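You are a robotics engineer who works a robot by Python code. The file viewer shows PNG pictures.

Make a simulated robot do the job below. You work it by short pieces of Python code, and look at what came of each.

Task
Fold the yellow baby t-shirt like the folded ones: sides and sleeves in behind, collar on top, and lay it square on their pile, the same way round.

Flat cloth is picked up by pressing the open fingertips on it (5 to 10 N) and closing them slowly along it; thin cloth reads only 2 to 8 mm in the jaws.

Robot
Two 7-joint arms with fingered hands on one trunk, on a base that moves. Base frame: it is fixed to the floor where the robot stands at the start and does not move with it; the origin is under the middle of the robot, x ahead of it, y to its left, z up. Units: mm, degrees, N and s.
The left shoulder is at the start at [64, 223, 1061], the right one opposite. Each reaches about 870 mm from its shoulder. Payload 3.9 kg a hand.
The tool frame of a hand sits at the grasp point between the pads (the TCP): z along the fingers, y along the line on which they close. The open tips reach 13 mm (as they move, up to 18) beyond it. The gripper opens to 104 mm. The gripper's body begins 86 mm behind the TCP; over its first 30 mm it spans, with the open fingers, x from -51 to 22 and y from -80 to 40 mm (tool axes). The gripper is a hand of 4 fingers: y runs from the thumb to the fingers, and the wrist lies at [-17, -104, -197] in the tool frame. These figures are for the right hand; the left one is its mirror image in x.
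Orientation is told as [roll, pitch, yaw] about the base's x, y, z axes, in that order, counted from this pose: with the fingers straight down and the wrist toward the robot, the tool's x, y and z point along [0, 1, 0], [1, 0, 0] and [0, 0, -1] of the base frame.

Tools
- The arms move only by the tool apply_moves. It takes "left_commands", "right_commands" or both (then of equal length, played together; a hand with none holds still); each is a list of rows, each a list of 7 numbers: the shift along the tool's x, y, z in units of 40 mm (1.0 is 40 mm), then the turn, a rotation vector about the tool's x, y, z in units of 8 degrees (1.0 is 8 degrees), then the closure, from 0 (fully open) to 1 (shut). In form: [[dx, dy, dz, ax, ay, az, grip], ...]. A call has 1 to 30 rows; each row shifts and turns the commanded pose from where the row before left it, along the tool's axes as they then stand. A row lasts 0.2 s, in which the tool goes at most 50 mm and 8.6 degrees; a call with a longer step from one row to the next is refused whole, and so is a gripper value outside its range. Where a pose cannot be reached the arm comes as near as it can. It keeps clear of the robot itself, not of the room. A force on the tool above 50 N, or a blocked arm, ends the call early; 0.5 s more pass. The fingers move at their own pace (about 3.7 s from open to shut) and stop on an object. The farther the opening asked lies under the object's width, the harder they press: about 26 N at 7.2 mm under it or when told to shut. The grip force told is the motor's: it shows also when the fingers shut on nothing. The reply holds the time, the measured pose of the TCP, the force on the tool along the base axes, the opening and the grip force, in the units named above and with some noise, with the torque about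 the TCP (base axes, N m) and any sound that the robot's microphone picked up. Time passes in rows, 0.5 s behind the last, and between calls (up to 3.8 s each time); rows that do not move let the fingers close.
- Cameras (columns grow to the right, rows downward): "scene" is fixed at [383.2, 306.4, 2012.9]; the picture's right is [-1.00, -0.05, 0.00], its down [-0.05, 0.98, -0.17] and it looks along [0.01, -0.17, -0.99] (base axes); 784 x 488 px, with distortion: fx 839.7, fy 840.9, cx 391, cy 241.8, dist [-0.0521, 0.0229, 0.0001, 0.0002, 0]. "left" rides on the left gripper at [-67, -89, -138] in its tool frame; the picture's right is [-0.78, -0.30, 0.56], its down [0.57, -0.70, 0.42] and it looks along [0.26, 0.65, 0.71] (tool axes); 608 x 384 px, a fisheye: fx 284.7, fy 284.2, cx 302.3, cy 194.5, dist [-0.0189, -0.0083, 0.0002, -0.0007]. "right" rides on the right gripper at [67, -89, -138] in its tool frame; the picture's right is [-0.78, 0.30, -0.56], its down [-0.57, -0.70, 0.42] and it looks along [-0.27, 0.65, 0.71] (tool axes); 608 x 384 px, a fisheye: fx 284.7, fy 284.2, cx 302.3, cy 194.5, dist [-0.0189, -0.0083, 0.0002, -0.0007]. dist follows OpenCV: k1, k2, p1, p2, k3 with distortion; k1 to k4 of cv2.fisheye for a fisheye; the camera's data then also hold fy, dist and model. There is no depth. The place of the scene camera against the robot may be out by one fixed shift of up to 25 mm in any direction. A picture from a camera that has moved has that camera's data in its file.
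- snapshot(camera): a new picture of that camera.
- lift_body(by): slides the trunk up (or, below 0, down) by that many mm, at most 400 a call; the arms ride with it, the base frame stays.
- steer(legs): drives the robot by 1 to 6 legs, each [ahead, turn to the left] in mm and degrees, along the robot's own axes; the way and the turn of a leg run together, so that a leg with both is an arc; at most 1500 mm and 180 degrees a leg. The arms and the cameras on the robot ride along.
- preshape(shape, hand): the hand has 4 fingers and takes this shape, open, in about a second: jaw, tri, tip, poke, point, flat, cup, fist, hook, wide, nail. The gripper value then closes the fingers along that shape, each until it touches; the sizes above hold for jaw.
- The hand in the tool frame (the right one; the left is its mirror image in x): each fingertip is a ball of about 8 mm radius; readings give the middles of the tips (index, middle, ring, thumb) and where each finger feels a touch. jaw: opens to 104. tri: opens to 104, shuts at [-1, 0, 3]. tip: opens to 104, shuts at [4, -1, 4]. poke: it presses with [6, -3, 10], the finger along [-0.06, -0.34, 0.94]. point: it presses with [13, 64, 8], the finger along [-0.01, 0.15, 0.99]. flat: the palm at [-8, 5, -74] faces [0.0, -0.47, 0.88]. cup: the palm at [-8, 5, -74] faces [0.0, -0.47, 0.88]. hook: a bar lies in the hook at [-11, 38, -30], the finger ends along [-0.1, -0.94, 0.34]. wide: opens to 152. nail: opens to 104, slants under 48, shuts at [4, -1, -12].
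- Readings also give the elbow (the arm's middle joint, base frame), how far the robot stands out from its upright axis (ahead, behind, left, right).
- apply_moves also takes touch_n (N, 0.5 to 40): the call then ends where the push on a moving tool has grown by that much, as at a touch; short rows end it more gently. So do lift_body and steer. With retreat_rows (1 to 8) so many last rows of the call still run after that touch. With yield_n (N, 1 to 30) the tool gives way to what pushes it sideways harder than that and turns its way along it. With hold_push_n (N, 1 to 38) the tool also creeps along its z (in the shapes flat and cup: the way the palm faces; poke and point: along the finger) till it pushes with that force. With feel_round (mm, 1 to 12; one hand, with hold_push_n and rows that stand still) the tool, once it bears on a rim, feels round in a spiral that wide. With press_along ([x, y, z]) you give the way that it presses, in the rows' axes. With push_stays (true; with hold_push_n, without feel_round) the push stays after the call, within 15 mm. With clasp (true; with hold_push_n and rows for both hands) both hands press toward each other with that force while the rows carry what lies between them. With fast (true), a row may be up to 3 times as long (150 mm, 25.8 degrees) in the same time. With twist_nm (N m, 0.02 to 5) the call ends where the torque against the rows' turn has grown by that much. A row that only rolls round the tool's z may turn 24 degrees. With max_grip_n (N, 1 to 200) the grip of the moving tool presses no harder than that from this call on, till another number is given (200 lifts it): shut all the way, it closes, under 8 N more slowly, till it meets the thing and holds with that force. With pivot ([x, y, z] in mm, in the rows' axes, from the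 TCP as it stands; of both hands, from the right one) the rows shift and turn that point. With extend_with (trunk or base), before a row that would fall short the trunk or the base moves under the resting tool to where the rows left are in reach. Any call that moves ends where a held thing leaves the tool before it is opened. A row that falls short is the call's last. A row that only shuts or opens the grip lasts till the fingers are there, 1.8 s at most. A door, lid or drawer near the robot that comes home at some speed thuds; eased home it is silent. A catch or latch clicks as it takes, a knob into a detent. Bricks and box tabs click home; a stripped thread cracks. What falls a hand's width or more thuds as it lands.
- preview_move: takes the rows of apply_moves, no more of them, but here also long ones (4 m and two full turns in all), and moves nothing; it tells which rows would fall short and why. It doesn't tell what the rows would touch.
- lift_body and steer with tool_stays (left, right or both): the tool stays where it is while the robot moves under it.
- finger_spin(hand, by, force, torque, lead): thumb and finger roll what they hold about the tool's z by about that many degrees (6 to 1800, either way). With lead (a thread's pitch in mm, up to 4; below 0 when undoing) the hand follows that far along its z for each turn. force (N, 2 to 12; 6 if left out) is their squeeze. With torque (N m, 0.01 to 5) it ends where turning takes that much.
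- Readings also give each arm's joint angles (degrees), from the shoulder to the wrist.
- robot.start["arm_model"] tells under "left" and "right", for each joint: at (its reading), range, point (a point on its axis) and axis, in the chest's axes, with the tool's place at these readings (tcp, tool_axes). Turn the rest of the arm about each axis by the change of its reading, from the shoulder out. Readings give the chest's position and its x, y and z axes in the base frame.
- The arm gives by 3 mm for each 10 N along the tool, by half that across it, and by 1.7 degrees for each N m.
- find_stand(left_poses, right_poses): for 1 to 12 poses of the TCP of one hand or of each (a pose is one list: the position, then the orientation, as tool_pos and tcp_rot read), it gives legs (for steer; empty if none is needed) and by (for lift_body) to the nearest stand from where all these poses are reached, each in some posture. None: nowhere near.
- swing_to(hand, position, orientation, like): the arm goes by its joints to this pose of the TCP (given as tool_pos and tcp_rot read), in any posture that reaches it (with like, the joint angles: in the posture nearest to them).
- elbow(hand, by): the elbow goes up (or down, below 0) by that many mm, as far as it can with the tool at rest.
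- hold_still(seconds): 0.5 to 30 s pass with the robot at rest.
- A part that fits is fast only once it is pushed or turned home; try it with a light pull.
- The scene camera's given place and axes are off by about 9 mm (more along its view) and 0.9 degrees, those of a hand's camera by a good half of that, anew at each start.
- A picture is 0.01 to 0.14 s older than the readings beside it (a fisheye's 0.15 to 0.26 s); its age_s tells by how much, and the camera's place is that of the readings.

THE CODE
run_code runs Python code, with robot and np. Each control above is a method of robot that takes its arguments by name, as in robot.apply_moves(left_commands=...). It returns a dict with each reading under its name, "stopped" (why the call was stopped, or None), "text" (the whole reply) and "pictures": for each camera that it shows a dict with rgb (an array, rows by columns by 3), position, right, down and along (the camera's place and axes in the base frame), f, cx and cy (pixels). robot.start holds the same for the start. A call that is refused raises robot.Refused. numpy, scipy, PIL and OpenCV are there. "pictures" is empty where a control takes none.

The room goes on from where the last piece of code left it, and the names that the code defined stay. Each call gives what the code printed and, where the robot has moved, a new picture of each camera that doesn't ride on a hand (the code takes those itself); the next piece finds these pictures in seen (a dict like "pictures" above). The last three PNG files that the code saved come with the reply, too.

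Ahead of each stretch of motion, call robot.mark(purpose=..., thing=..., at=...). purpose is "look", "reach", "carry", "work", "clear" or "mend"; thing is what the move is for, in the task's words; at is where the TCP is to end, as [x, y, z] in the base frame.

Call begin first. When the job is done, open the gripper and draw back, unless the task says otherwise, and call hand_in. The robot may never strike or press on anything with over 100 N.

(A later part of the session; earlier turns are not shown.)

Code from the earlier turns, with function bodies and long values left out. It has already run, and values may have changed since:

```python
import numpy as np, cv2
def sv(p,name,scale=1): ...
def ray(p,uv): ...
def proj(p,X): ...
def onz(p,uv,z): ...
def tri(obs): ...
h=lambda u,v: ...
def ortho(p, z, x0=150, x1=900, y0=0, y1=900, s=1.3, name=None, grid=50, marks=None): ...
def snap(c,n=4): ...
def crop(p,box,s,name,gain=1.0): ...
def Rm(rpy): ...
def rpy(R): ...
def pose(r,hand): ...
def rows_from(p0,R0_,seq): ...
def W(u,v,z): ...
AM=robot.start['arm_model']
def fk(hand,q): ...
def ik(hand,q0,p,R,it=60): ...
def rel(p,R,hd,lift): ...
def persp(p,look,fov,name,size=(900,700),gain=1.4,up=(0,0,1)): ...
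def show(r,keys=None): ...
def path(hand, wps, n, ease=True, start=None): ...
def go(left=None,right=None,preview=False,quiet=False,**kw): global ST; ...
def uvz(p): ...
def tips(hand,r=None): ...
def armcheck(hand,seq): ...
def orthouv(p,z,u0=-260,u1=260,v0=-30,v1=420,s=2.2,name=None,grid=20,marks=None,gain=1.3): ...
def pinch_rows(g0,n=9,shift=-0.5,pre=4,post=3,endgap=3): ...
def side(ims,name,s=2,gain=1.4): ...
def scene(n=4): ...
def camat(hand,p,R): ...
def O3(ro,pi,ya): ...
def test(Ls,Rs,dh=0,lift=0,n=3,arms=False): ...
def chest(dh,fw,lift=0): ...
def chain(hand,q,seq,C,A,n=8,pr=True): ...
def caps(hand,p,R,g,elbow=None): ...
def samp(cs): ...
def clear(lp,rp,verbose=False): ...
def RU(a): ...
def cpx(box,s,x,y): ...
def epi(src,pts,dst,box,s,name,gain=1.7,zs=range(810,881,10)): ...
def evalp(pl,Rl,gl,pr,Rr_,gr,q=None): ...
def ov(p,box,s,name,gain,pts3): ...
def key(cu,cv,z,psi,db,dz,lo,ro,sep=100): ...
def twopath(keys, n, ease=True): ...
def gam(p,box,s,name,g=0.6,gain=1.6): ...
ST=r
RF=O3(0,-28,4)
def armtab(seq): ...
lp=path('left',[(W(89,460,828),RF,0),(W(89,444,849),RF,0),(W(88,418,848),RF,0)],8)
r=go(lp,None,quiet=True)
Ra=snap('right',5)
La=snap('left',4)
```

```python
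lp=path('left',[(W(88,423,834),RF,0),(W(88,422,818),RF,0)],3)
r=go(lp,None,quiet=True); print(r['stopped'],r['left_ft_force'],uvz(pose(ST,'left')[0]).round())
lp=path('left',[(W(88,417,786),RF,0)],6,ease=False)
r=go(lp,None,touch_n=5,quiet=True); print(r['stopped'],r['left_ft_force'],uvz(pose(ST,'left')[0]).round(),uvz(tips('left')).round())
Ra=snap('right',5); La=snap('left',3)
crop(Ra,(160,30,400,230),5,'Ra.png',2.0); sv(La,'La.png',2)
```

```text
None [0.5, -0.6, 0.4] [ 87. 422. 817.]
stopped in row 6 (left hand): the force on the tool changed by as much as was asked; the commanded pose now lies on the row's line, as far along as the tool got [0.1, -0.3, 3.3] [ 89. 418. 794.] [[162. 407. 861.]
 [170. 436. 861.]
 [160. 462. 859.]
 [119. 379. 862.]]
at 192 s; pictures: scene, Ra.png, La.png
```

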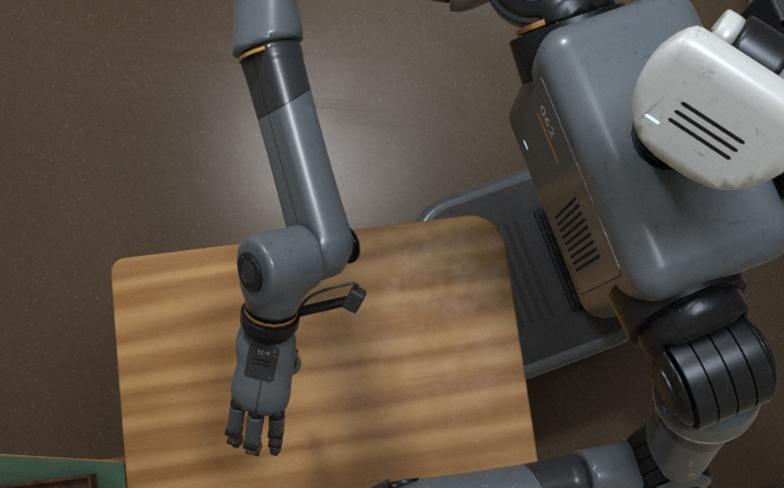

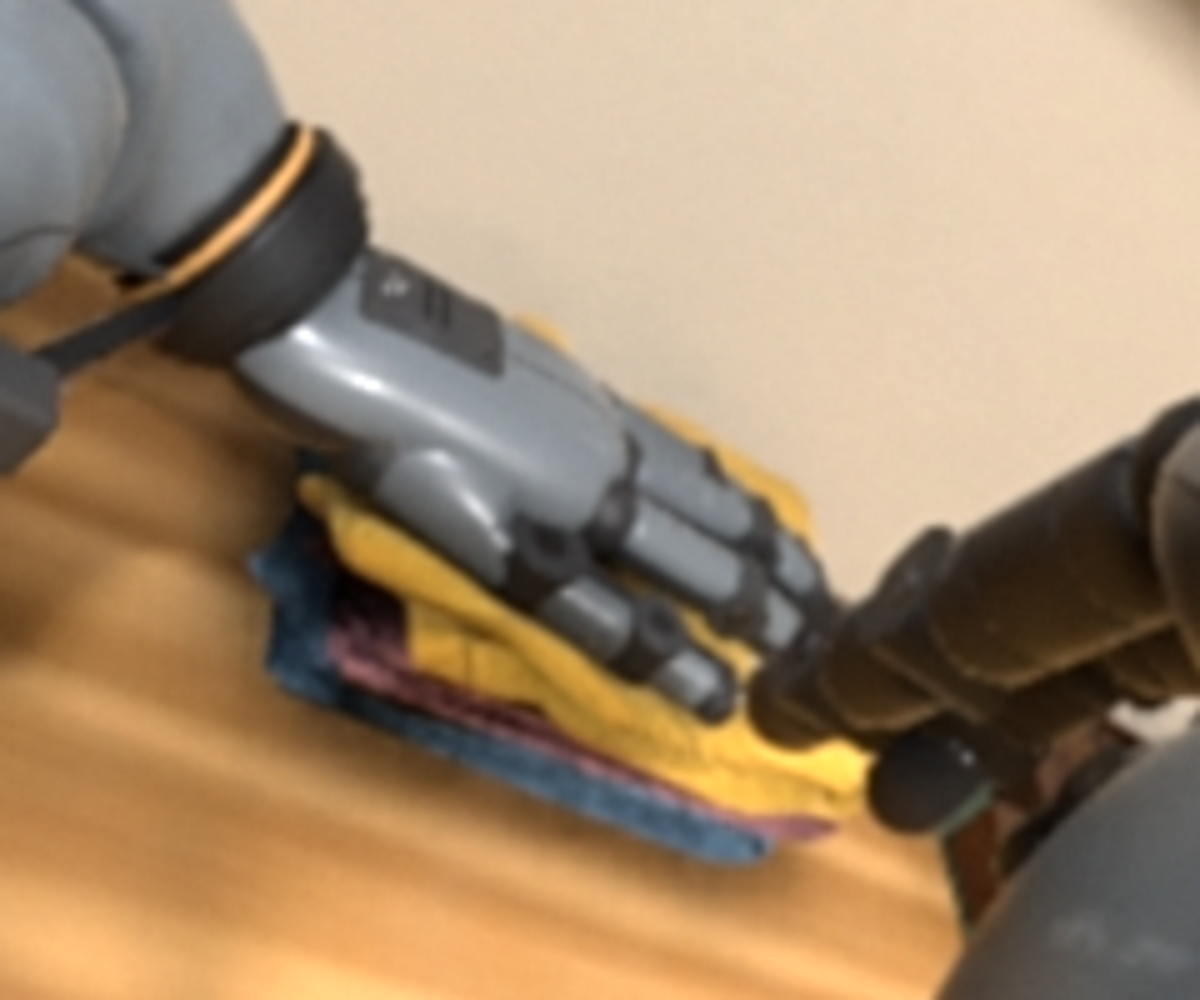

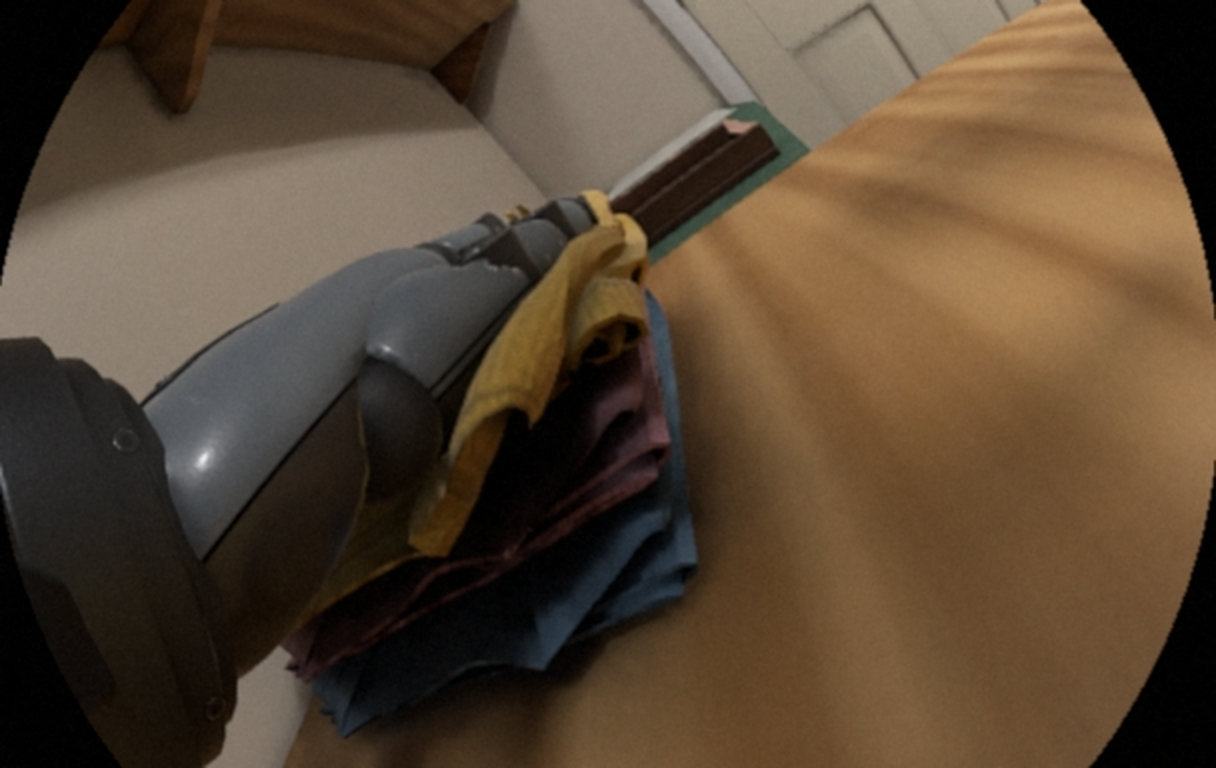

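```python
robot.mark(purpose='clear',thing='folded yellow t-shirt (left hand draws back)',at=list(W(-110,420,950)))
lp=path('left',[(W(88,418,835),RF,0),(W(72,430,890),O3(0,-19,4),0),(W(25,450,945),O3(0,-8,4),0)],11)
res=clear(lp,None); print(armtab(lp)[[0,-1]])
assert res[:,4].min()>15
r=go(lp,None,quiet=True); print(r['stopped'],r['left_ft_force'],uvz(pose(ST,'left')[0]).round(),uvz(ST['left_elbow']))
Ra=snap('right',6); La=snap('left',6)
bR=(195,70,355,215); bL=(230,60,530,340)
crop(Ra,bR,7,'Ra.png',2.0); crop(La,bL,4,'La.png',1.6)
orthouv(La,868,-40,240,340,560,4,'o1.png',gain=1.6)
```

```text
hands 99 (row 3, parts 14/0)  wall 51  shelf 25  elbow-wall 62  elbow-table 34  ikerr 0
[[-437.  346.  896.  -97.  422.  928.   64.   56.    0.]
 [-414.  436.  956. -106.  458. 1126.  180.  242.    0.]]
None [0.2, -0.6, -0.3] [ 24. 450. 943.] [-415.2  436.1  956. ]
at 195 s; pictures: scene, Ra.png, La.png, o1.png
```

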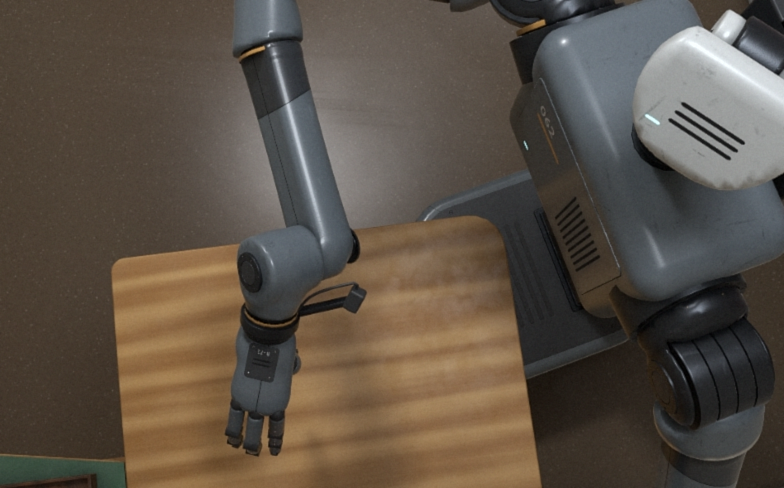

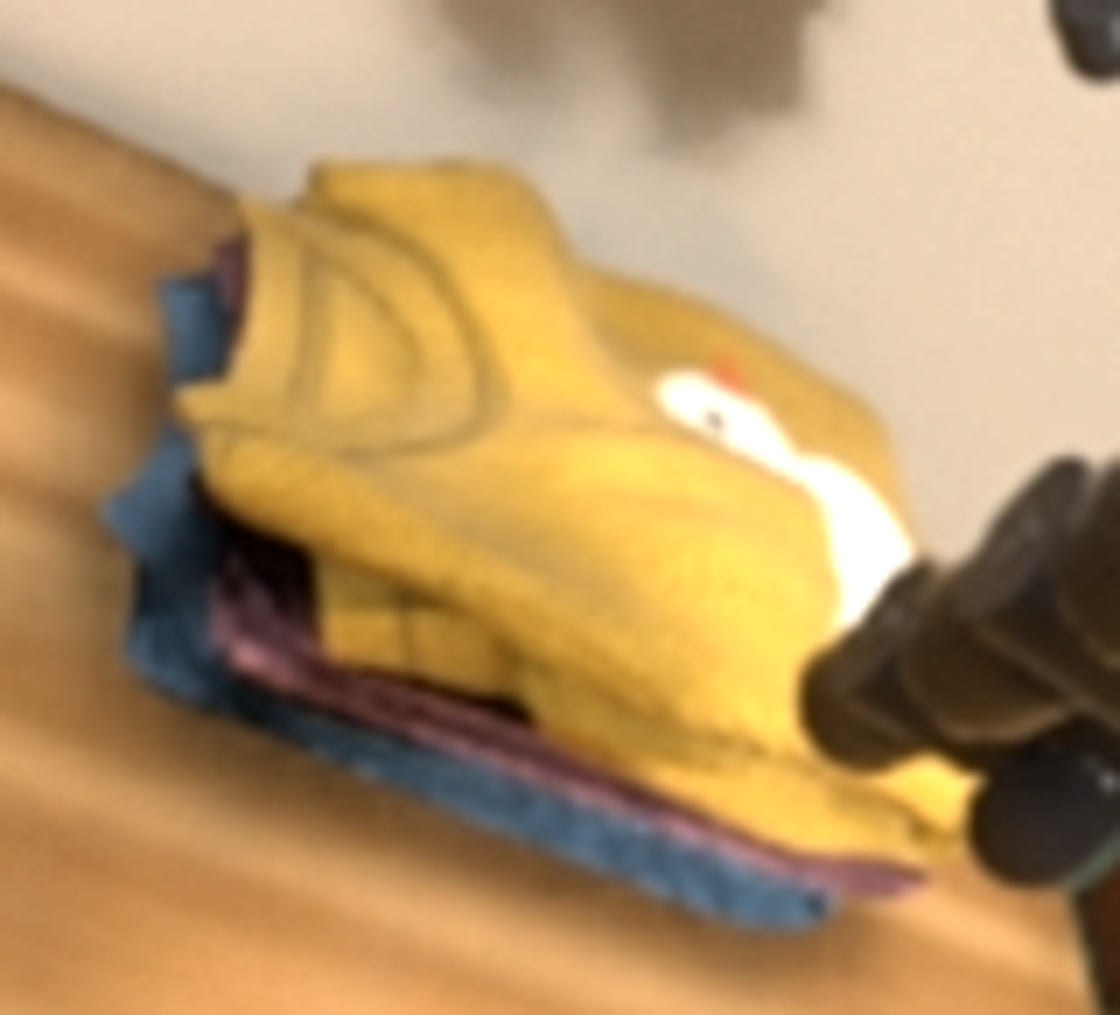

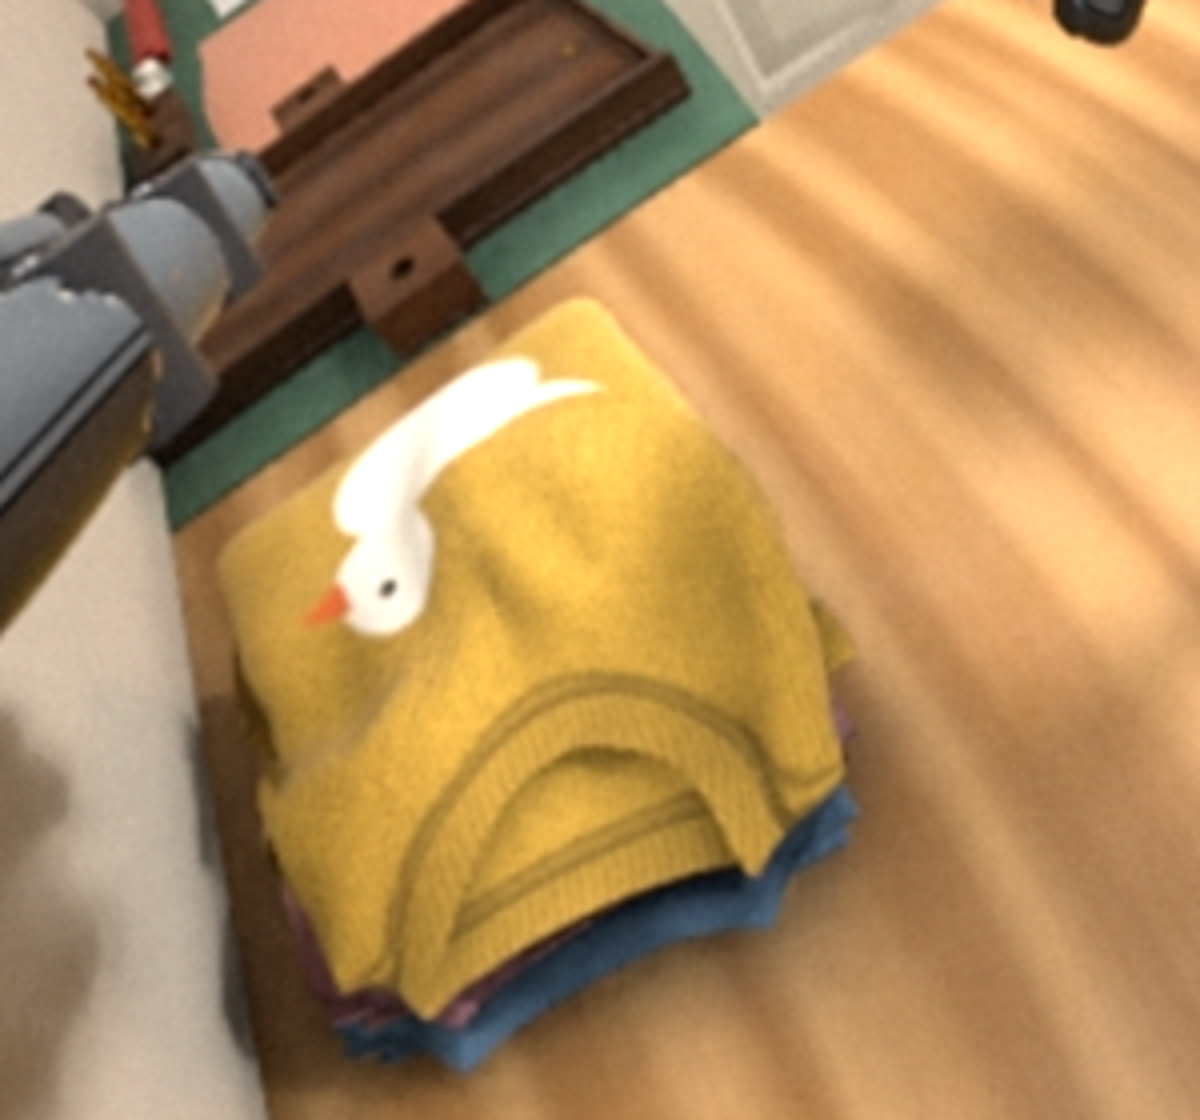

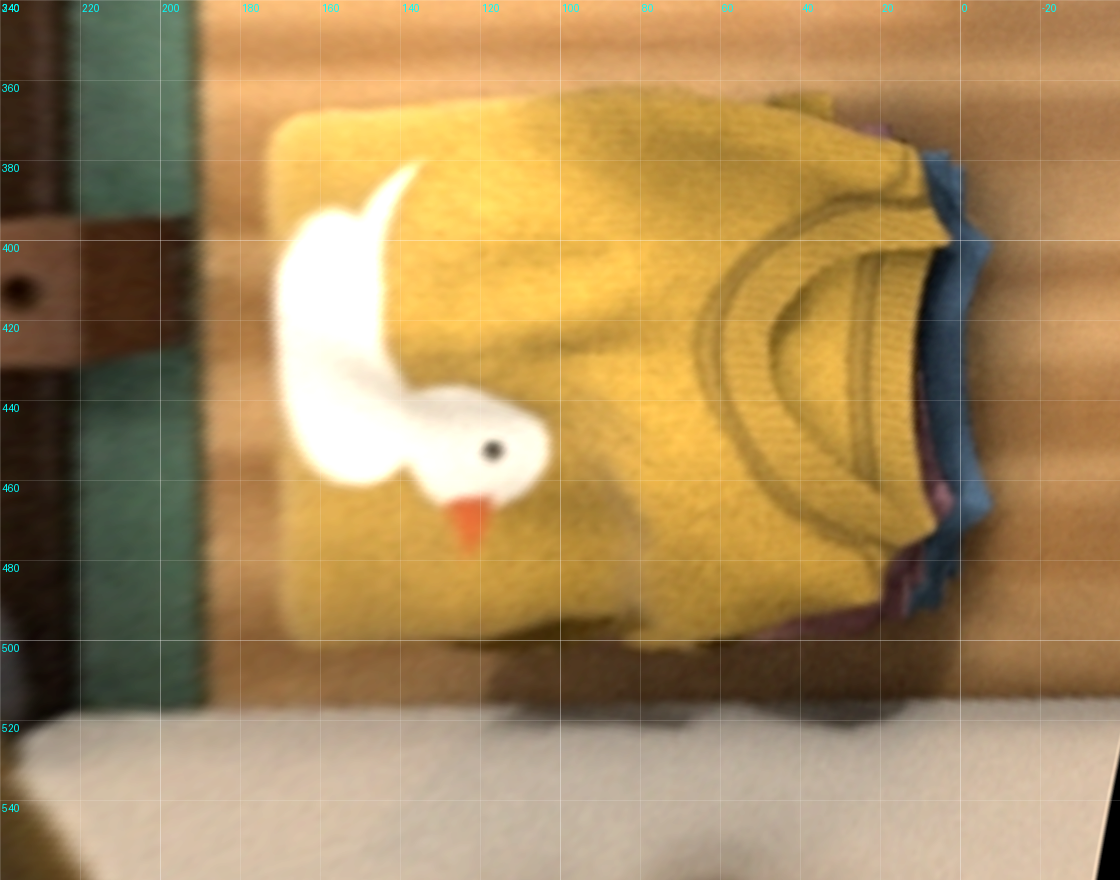

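```python
for nm,a,b in (('L collar tip',(430,1020),(247,200)),('R collar tip',(755,876),(178,400)),('L shoulder',(345,993),(318,165)),('eye',(388,587),(714,420)),('crest L',(222,555),(880,410)),('hem corner',(855,655),(328,655)),('blue tip R',(772,922),(105,512)),('pink corner',(857,738),(222,650))):
    X,e=tri([(La,cpx(bL,4,*a)),(Ra,cpx(bR,7,*b))]); print(nm,uvz(X).round(),e)
print('crest R',uvz(onz(La,cpx(bL,4,592,298),866)).round())
lp=path('left',[(W(-85,405,945),O3(0,-12,4),0)],8)
res=clear(lp,None); print(armtab(lp)[[0,-1]])
r=go(lp,None,preview=True)
assert res[:,4].min()>15 and res[:,0].min()>20 and res[:,5].min()>20 and 'every row' in r['text']
robot.mark(purpose='clear',thing='folded yellow t-shirt (left hand draws back)',at=list(W(-85,405,945)))
r=go(lp,None,quiet=True); print(r['stopped'],r['left_ft_force'])
r=robot.preshape(shape='jaw',hand='left'); ST=r; show(r)
Ra=snap('right',6); La=snap('left',6)
crop(Ra,bR,7,'Ra.png',2.0); sv(La,'La.png',2)
```

```text
L collar tip [ 11. 477. 857.] [0.2, 0.2]
R collar tip [  6. 401. 858.] [0.6, 0.6]
L shoulder [ 22. 492. 864.] [0.2, 0.2]
eye [111. 450. 876.] [1.3, 1.3]
crest L [166. 499. 872.] [3.4, 3.4]
hem corner [ 42. 363. 850.] [0.1, 0.1]
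blue tip R [  7. 406. 825.] [1.1, 1.1]
pink corner [ 30. 371. 836.] [1.5, 1.5]
crest R [[170. 369. 866.]]
hands 135 (row 5, parts 0/0)  wall 56  shelf 27  elbow-wall 65  elbow-table 54  ikerr 69
[[-425.  433.  954. -117.  454. 1123.  184.  240.    0.]
 [-514.  345.  916. -229.  412. 1116.  229.  234.   69.]]
every row is in reach
left_commands max step 18.215280854978705 0.6184605402052002
stopped in row 1 (left hand): the arm was blocked; the commanded pose is now the measured one [0.2, -0.6, 0.0]
time: 197.6
left_tool_pos: [466.6, 562.9, 941.8]
left_tcp_rot: [0.2, -7.9, 14.1]
left_ft_force: [0.3, -0.5, 0.0]
left_wrist_torque: [0.07, 0.06, 0.04]
left_finger_gap: 95.4
left_grasp_force: 0.1
left_shape: jaw
left_fingertips: [[-11.7, 60.0, 1.8], [11.3, 63.3, 3.5], [35.1, 62.9, -0.3], [-8.9, -53.3, 4.0]]
left_joint angles: [-4.7, 74.5, -1.3, 127.1, 52.0, -54.8, 31.9]
left_elbow: [-13.1, 530.9, 1080.1]
right_tool_pos: [530.4, 326.1, 939.8]
right_tcp_rot: [0.0, -12.0, 80.5]
right_ft_force: [0.2, -0.2, 0.0]
right_wrist_torque: [0.01, 0.03, 0.02]
right_finger_gap: 101.2
right_grasp_force: 0.1
right_shape: jaw
right_fingertips: [[12.4, 57.3, 2.0], [-11.1, 59.9, 4.3], [-34.8, 60.3, 0.8], [0.1, -61.0, 1.0]]
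right_joint angles: [73.9, 49.4, -82.0, 120.2, 43.9, -39.2, 48.3]
right_elbow: [559.9, -165.1, 1147.2]
robot x, y, heading: [105.9, 36.0, 23.0]
stands out: [620.0, 240.0, 580.0, 430.0]
chest position: [104.6, 35.7, 1159.6]
stops so far: 1
at 198 s; pictures: scene, Ra.png, La.png
```

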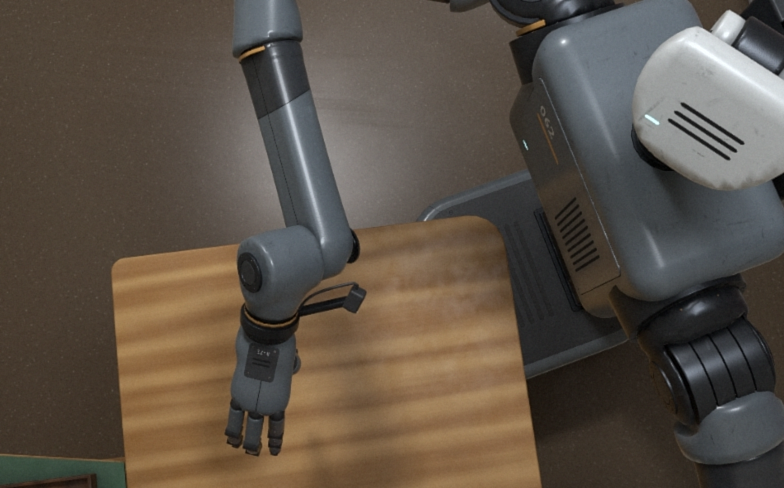

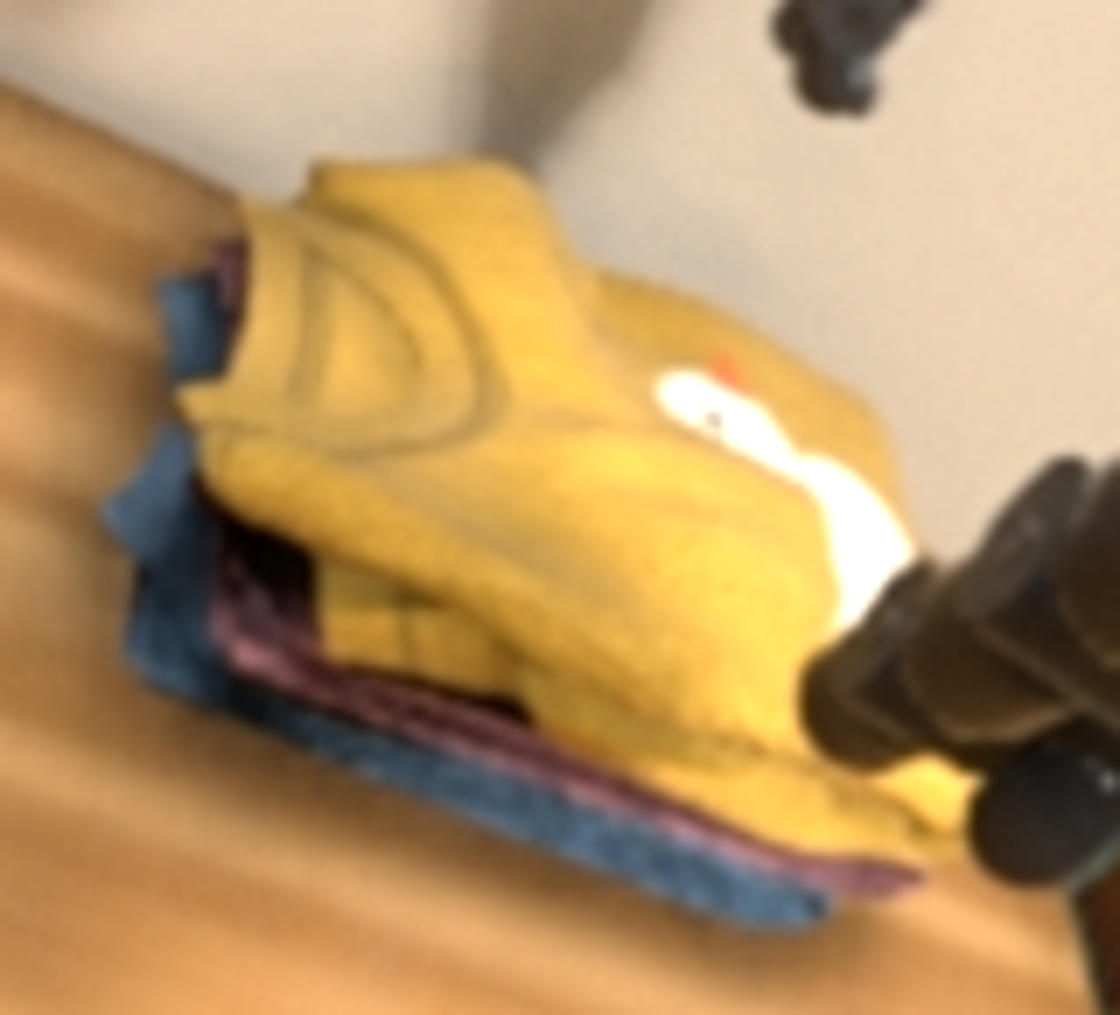

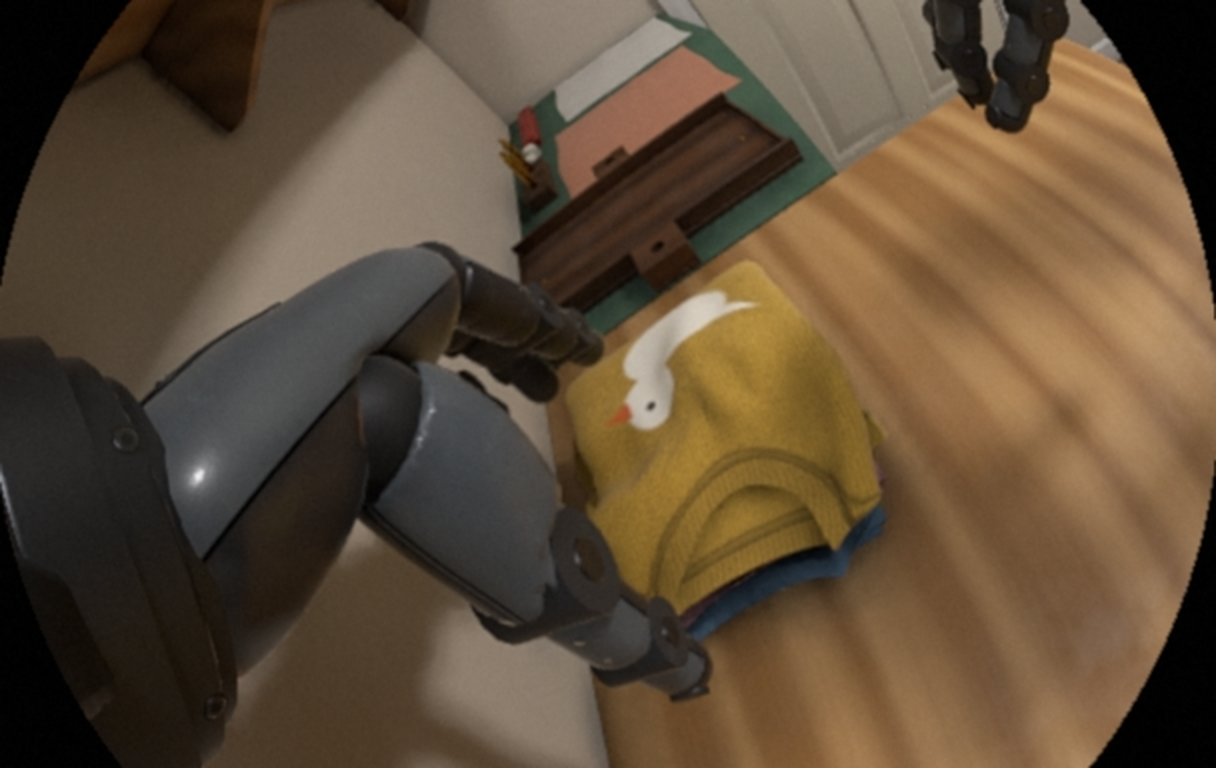

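```python
print('elbow uvz',uvz(ST['left_elbow']), 'shoulder', uvz(np.array(ST['chest position'])+np.array(ST['chest axes']).T@np.array(AM['left']['point'][1])))
robot.mark(purpose='mend',thing='left elbow (off the wall)',at=list(pose(ST,'left')[0]))
r=robot.elbow(hand='left',by=-125); ST=r; show(r); print(uvz(ST['left_elbow']))
print(AM['left']['range'])
for P,pi in (((45,430,1000),-30),((40,420,1005),-30),((50,400,1010),-30),((30,440,1000),-28)):
    lp=path('left',[(W(*P),O3(0,pi,4),0)],7); res=clear(lp,None); print(P,armtab(lp)[-1],evalp(*lp[-1],*pose(ST,'right'),0)[60:])
```

```text
elbow uvz [-452.4  504.9 1080.1] shoulder [-411.9  227.9 1160.5]
time: 199.2
left_tool_pos: [466.2, 562.3, 941.8]
left_tcp_rot: [0.0, -7.8, 14.3]
left_ft_force: [0.3, -0.5, 0.2]
left_wrist_torque: [0.06, 0.07, 0.04]
left_finger_gap: 103.7
left_grasp_force: 0.0
left_shape: jaw
left_fingertips: [[-12.1, 59.1, 3.1], [11.2, 60.0, 3.2], [34.3, 60.3, -0.6], [-0.9, -59.6, 1.2]]
left_joint angles: [0.9, 46.5, 5.7, 126.5, 42.8, -75.5, 15.4]
left_elbow: [31.0, 475.8, 963.0]
right_tool_pos: [530.6, 326.0, 939.6]
right_tcp_rot: [0.0, -12.0, 80.5]
right_ft_force: [0.1, -0.1, -0.1]
right_wrist_torque: [0.01, 0.02, 0.02]
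right_finger_gap: 101.2
right_grasp_force: 0.0
right_shape: jaw
right_fingertips: [[12.4, 57.3, 2.0], [-11.1, 59.9, 4.3], [-34.8, 60.3, 0.8], [0.1, -61.0, 1.0]]
right_joint angles: [74.0, 49.5, -82.0, 120.2, 44.0, -39.2, 48.3]
right_elbow: [559.9, -165.1, 1147.2]
robot x, y, heading: [105.9, 36.0, 23.0]
stands out: [620.0, 240.0, 510.0, 430.0]
chest position: [104.9, 35.5, 1159.1]
stops so far: 1
[-419.   442.7  963. ]
[[-66.0, 170.0], [-23.0, 147.0], [-147.0, 147.0], [2.0, 144.0], [-164.0, 164.0], [-115.0, 115.0], [-172.0, 172.0]]
hands 153 (row 6, parts 6/0)  wall 54  shelf 27  elbow-wall 58  elbow-table 70  ikerr 0
(45, 430, 1000) [-440.  407.  932. -144.  434. 1119.  183.  248.    0.] ] err 0/0 qL [ -5.  38.   8. 134.  32. -58.  15.] qR [ 74.  49. -82. 120.  44. -39.  48.]
hands 146 (row 6, parts 6/0)  wall 55  shelf 26  elbow-wall 58  elbow-table 70  ikerr 0
(40, 420, 1005) [-442.  406.  932. -149.  424. 1124.  187.  253.    0.] ] err 0/0 qL [ -5.  38.   7. 136.  31. -59.  16.] qR [ 74.  49. -82. 120.  44. -39.  48.]
hands 125 (row 6, parts 6/0)  wall 57  shelf 25  elbow-wall 58  elbow-table 69  ikerr 0
(50, 400, 1010) [-429.  407.  931. -139.  404. 1129.  182.  258.    0.] .] err 0/0 qL [ -3.  38.   4. 137.  27. -61.  20.] qR [ 74.  49. -82. 120.  44. -39.  48.]
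hands 158 (row 0, parts 1/0)  wall 53  shelf 26  elbow-wall 58  elbow-table 75  ikerr 0
(30, 440, 1000) [-449.  411.  937. -155.  444. 1125.  195.  253.    0.] ] err 0/0 qL [ -7.  39.  11. 135.  36. -60.  13.] qR [ 74.  49. -82. 120.  44. -39.  48.]
at 199 s; pictures: scene
```

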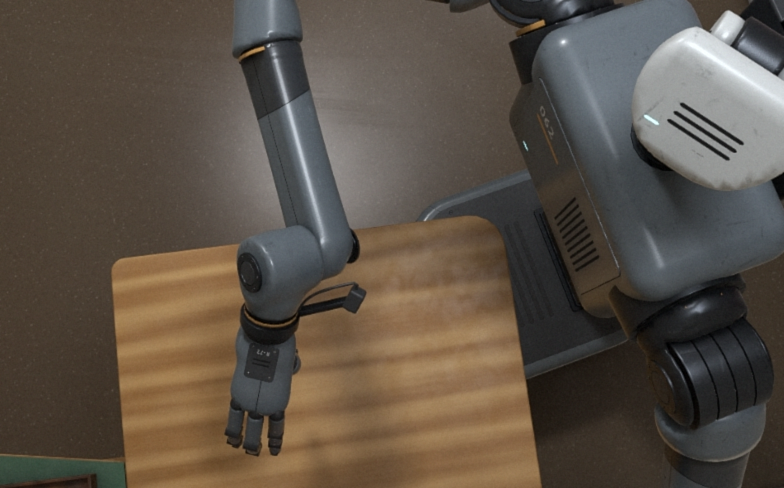

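```python
lp=path('left',[(W(66,434,1000),O3(0,-30,4),0)],7); res=clear(lp,None); print(evalp(*lp[-1],*pose(ST,'right'),0))
r=go(lp,None,preview=True)
assert 'every row' in r['text'] and res[:,7].max()<1
robot.mark(purpose='clear',thing='folded yellow t-shirt (left hand clear)',at=list(W(66,434,1000)))
r=go(lp,None); print(uvz(ST['left_elbow']),uvz(tips('left')).round())
Ra=snap('right',6); La=snap('left',6)
crop(Ra,(150,0,400,230),4.5,'Ra.png',2.0); sv(La,'La.png',2)
```

```text
hands 151 (row 6, parts 6/0)  wall 54  shelf 27  elbow-wall 57  elbow-table 72  ikerr 0
hh 151(6/0) wall 71(13) shelf 39(13) elbL [-421.  413.  935.] err 0/0 qL [ -1.  39.   6. 130.  31. -58.  15.] qR [ 74.  49. -82. 120.  44. -39.  48.]
every row is in reach
left_commands max step 12.977290716683639 3.948144508334656
time: 201.1
left_tool_pos: [509.6, 554.8, 999.9]
left_tcp_rot: [0.2, -29.8, 14.2]
left_ft_force: [0.2, -0.6, 0.3]
left_wrist_torque: [0.04, 0.09, 0.07]
left_finger_gap: 103.7
left_grasp_force: 0.0
left_shape: jaw
left_fingertips: [[-12.1, 59.1, 3.1], [11.2, 60.0, 3.2], [34.3, 60.3, -0.6], [-0.9, -59.6, 1.2]]
left_joint angles: [-0.7, 38.8, 6.0, 130.2, 31.5, -58.0, 14.9]
left_elbow: [34.2, 448.1, 934.7]
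right_tool_pos: [530.3, 326.1, 939.8]
right_tcp_rot: [0.0, -12.0, 80.5]
right_ft_force: [0.2, -0.1, 0.0]
right_wrist_torque: [0.0, 0.03, 0.02]
right_finger_gap: 101.2
right_grasp_force: 0.1
right_shape: jaw
right_fingertips: [[12.4, 57.3, 2.0], [-11.1, 59.9, 4.3], [-34.8, 60.3, 0.8], [0.1, -61.0, 1.0]]
right_joint angles: [74.0, 49.5, -82.0, 120.2, 44.0, -39.2, 48.3]
right_elbow: [559.9, -165.1, 1147.2]
left joints allow a turn about the tool's z of: [220.0, -130.0]
robot x, y, heading: [105.9, 36.0, 23.0]
stands out: [640.0, 240.0, 480.0, 430.0]
chest position: [104.6, 35.6, 1159.0]
stops so far: 1
[-420.8  414.9  934.7] [[ 120.  425. 1027.]
 [ 119.  449. 1027.]
 [ 116.  472. 1030.]
 [  15.  430.  969.]]
at 201 s; pictures: scene, Ra.png, La.png
```

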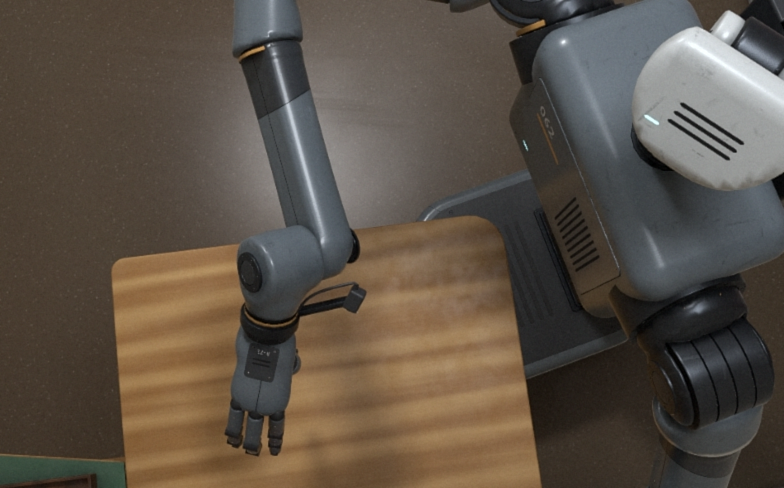

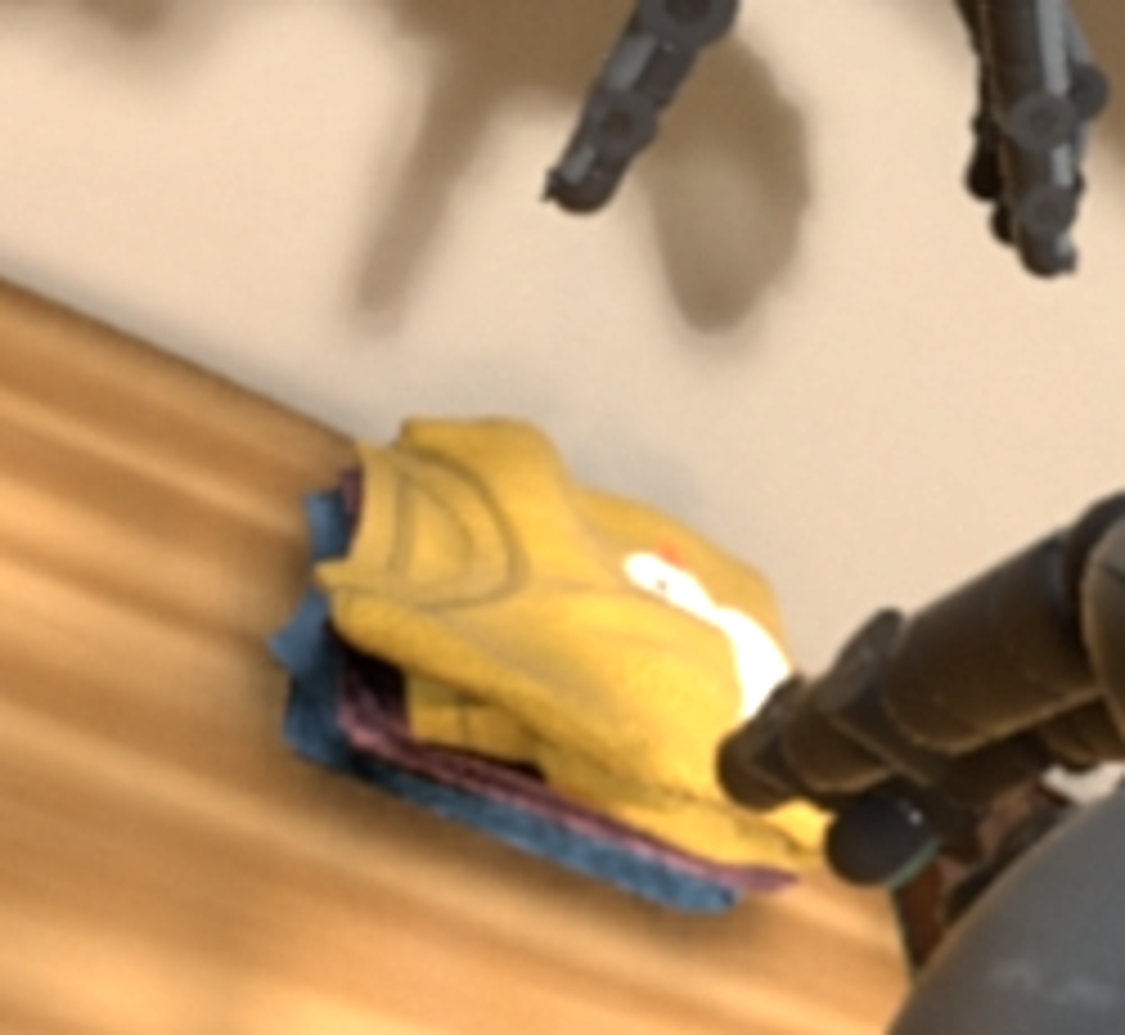

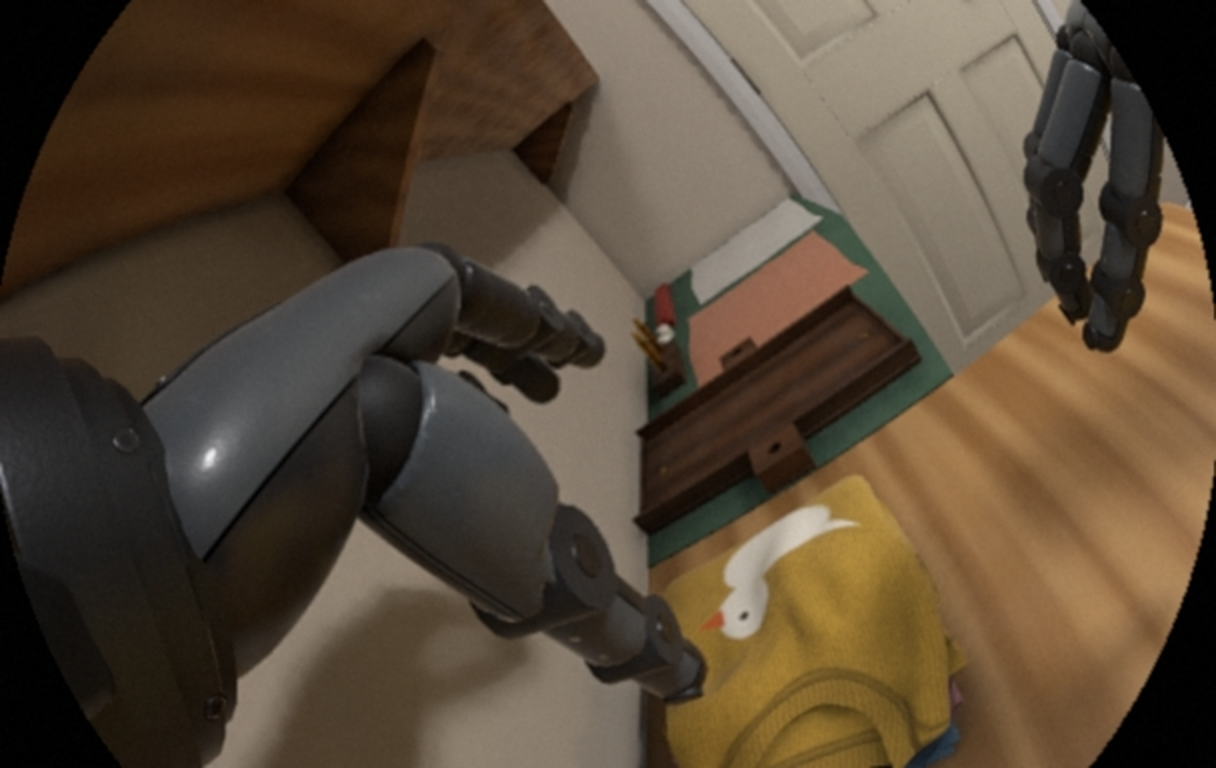

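Request:
hand_in()

```text
Handed in.
```

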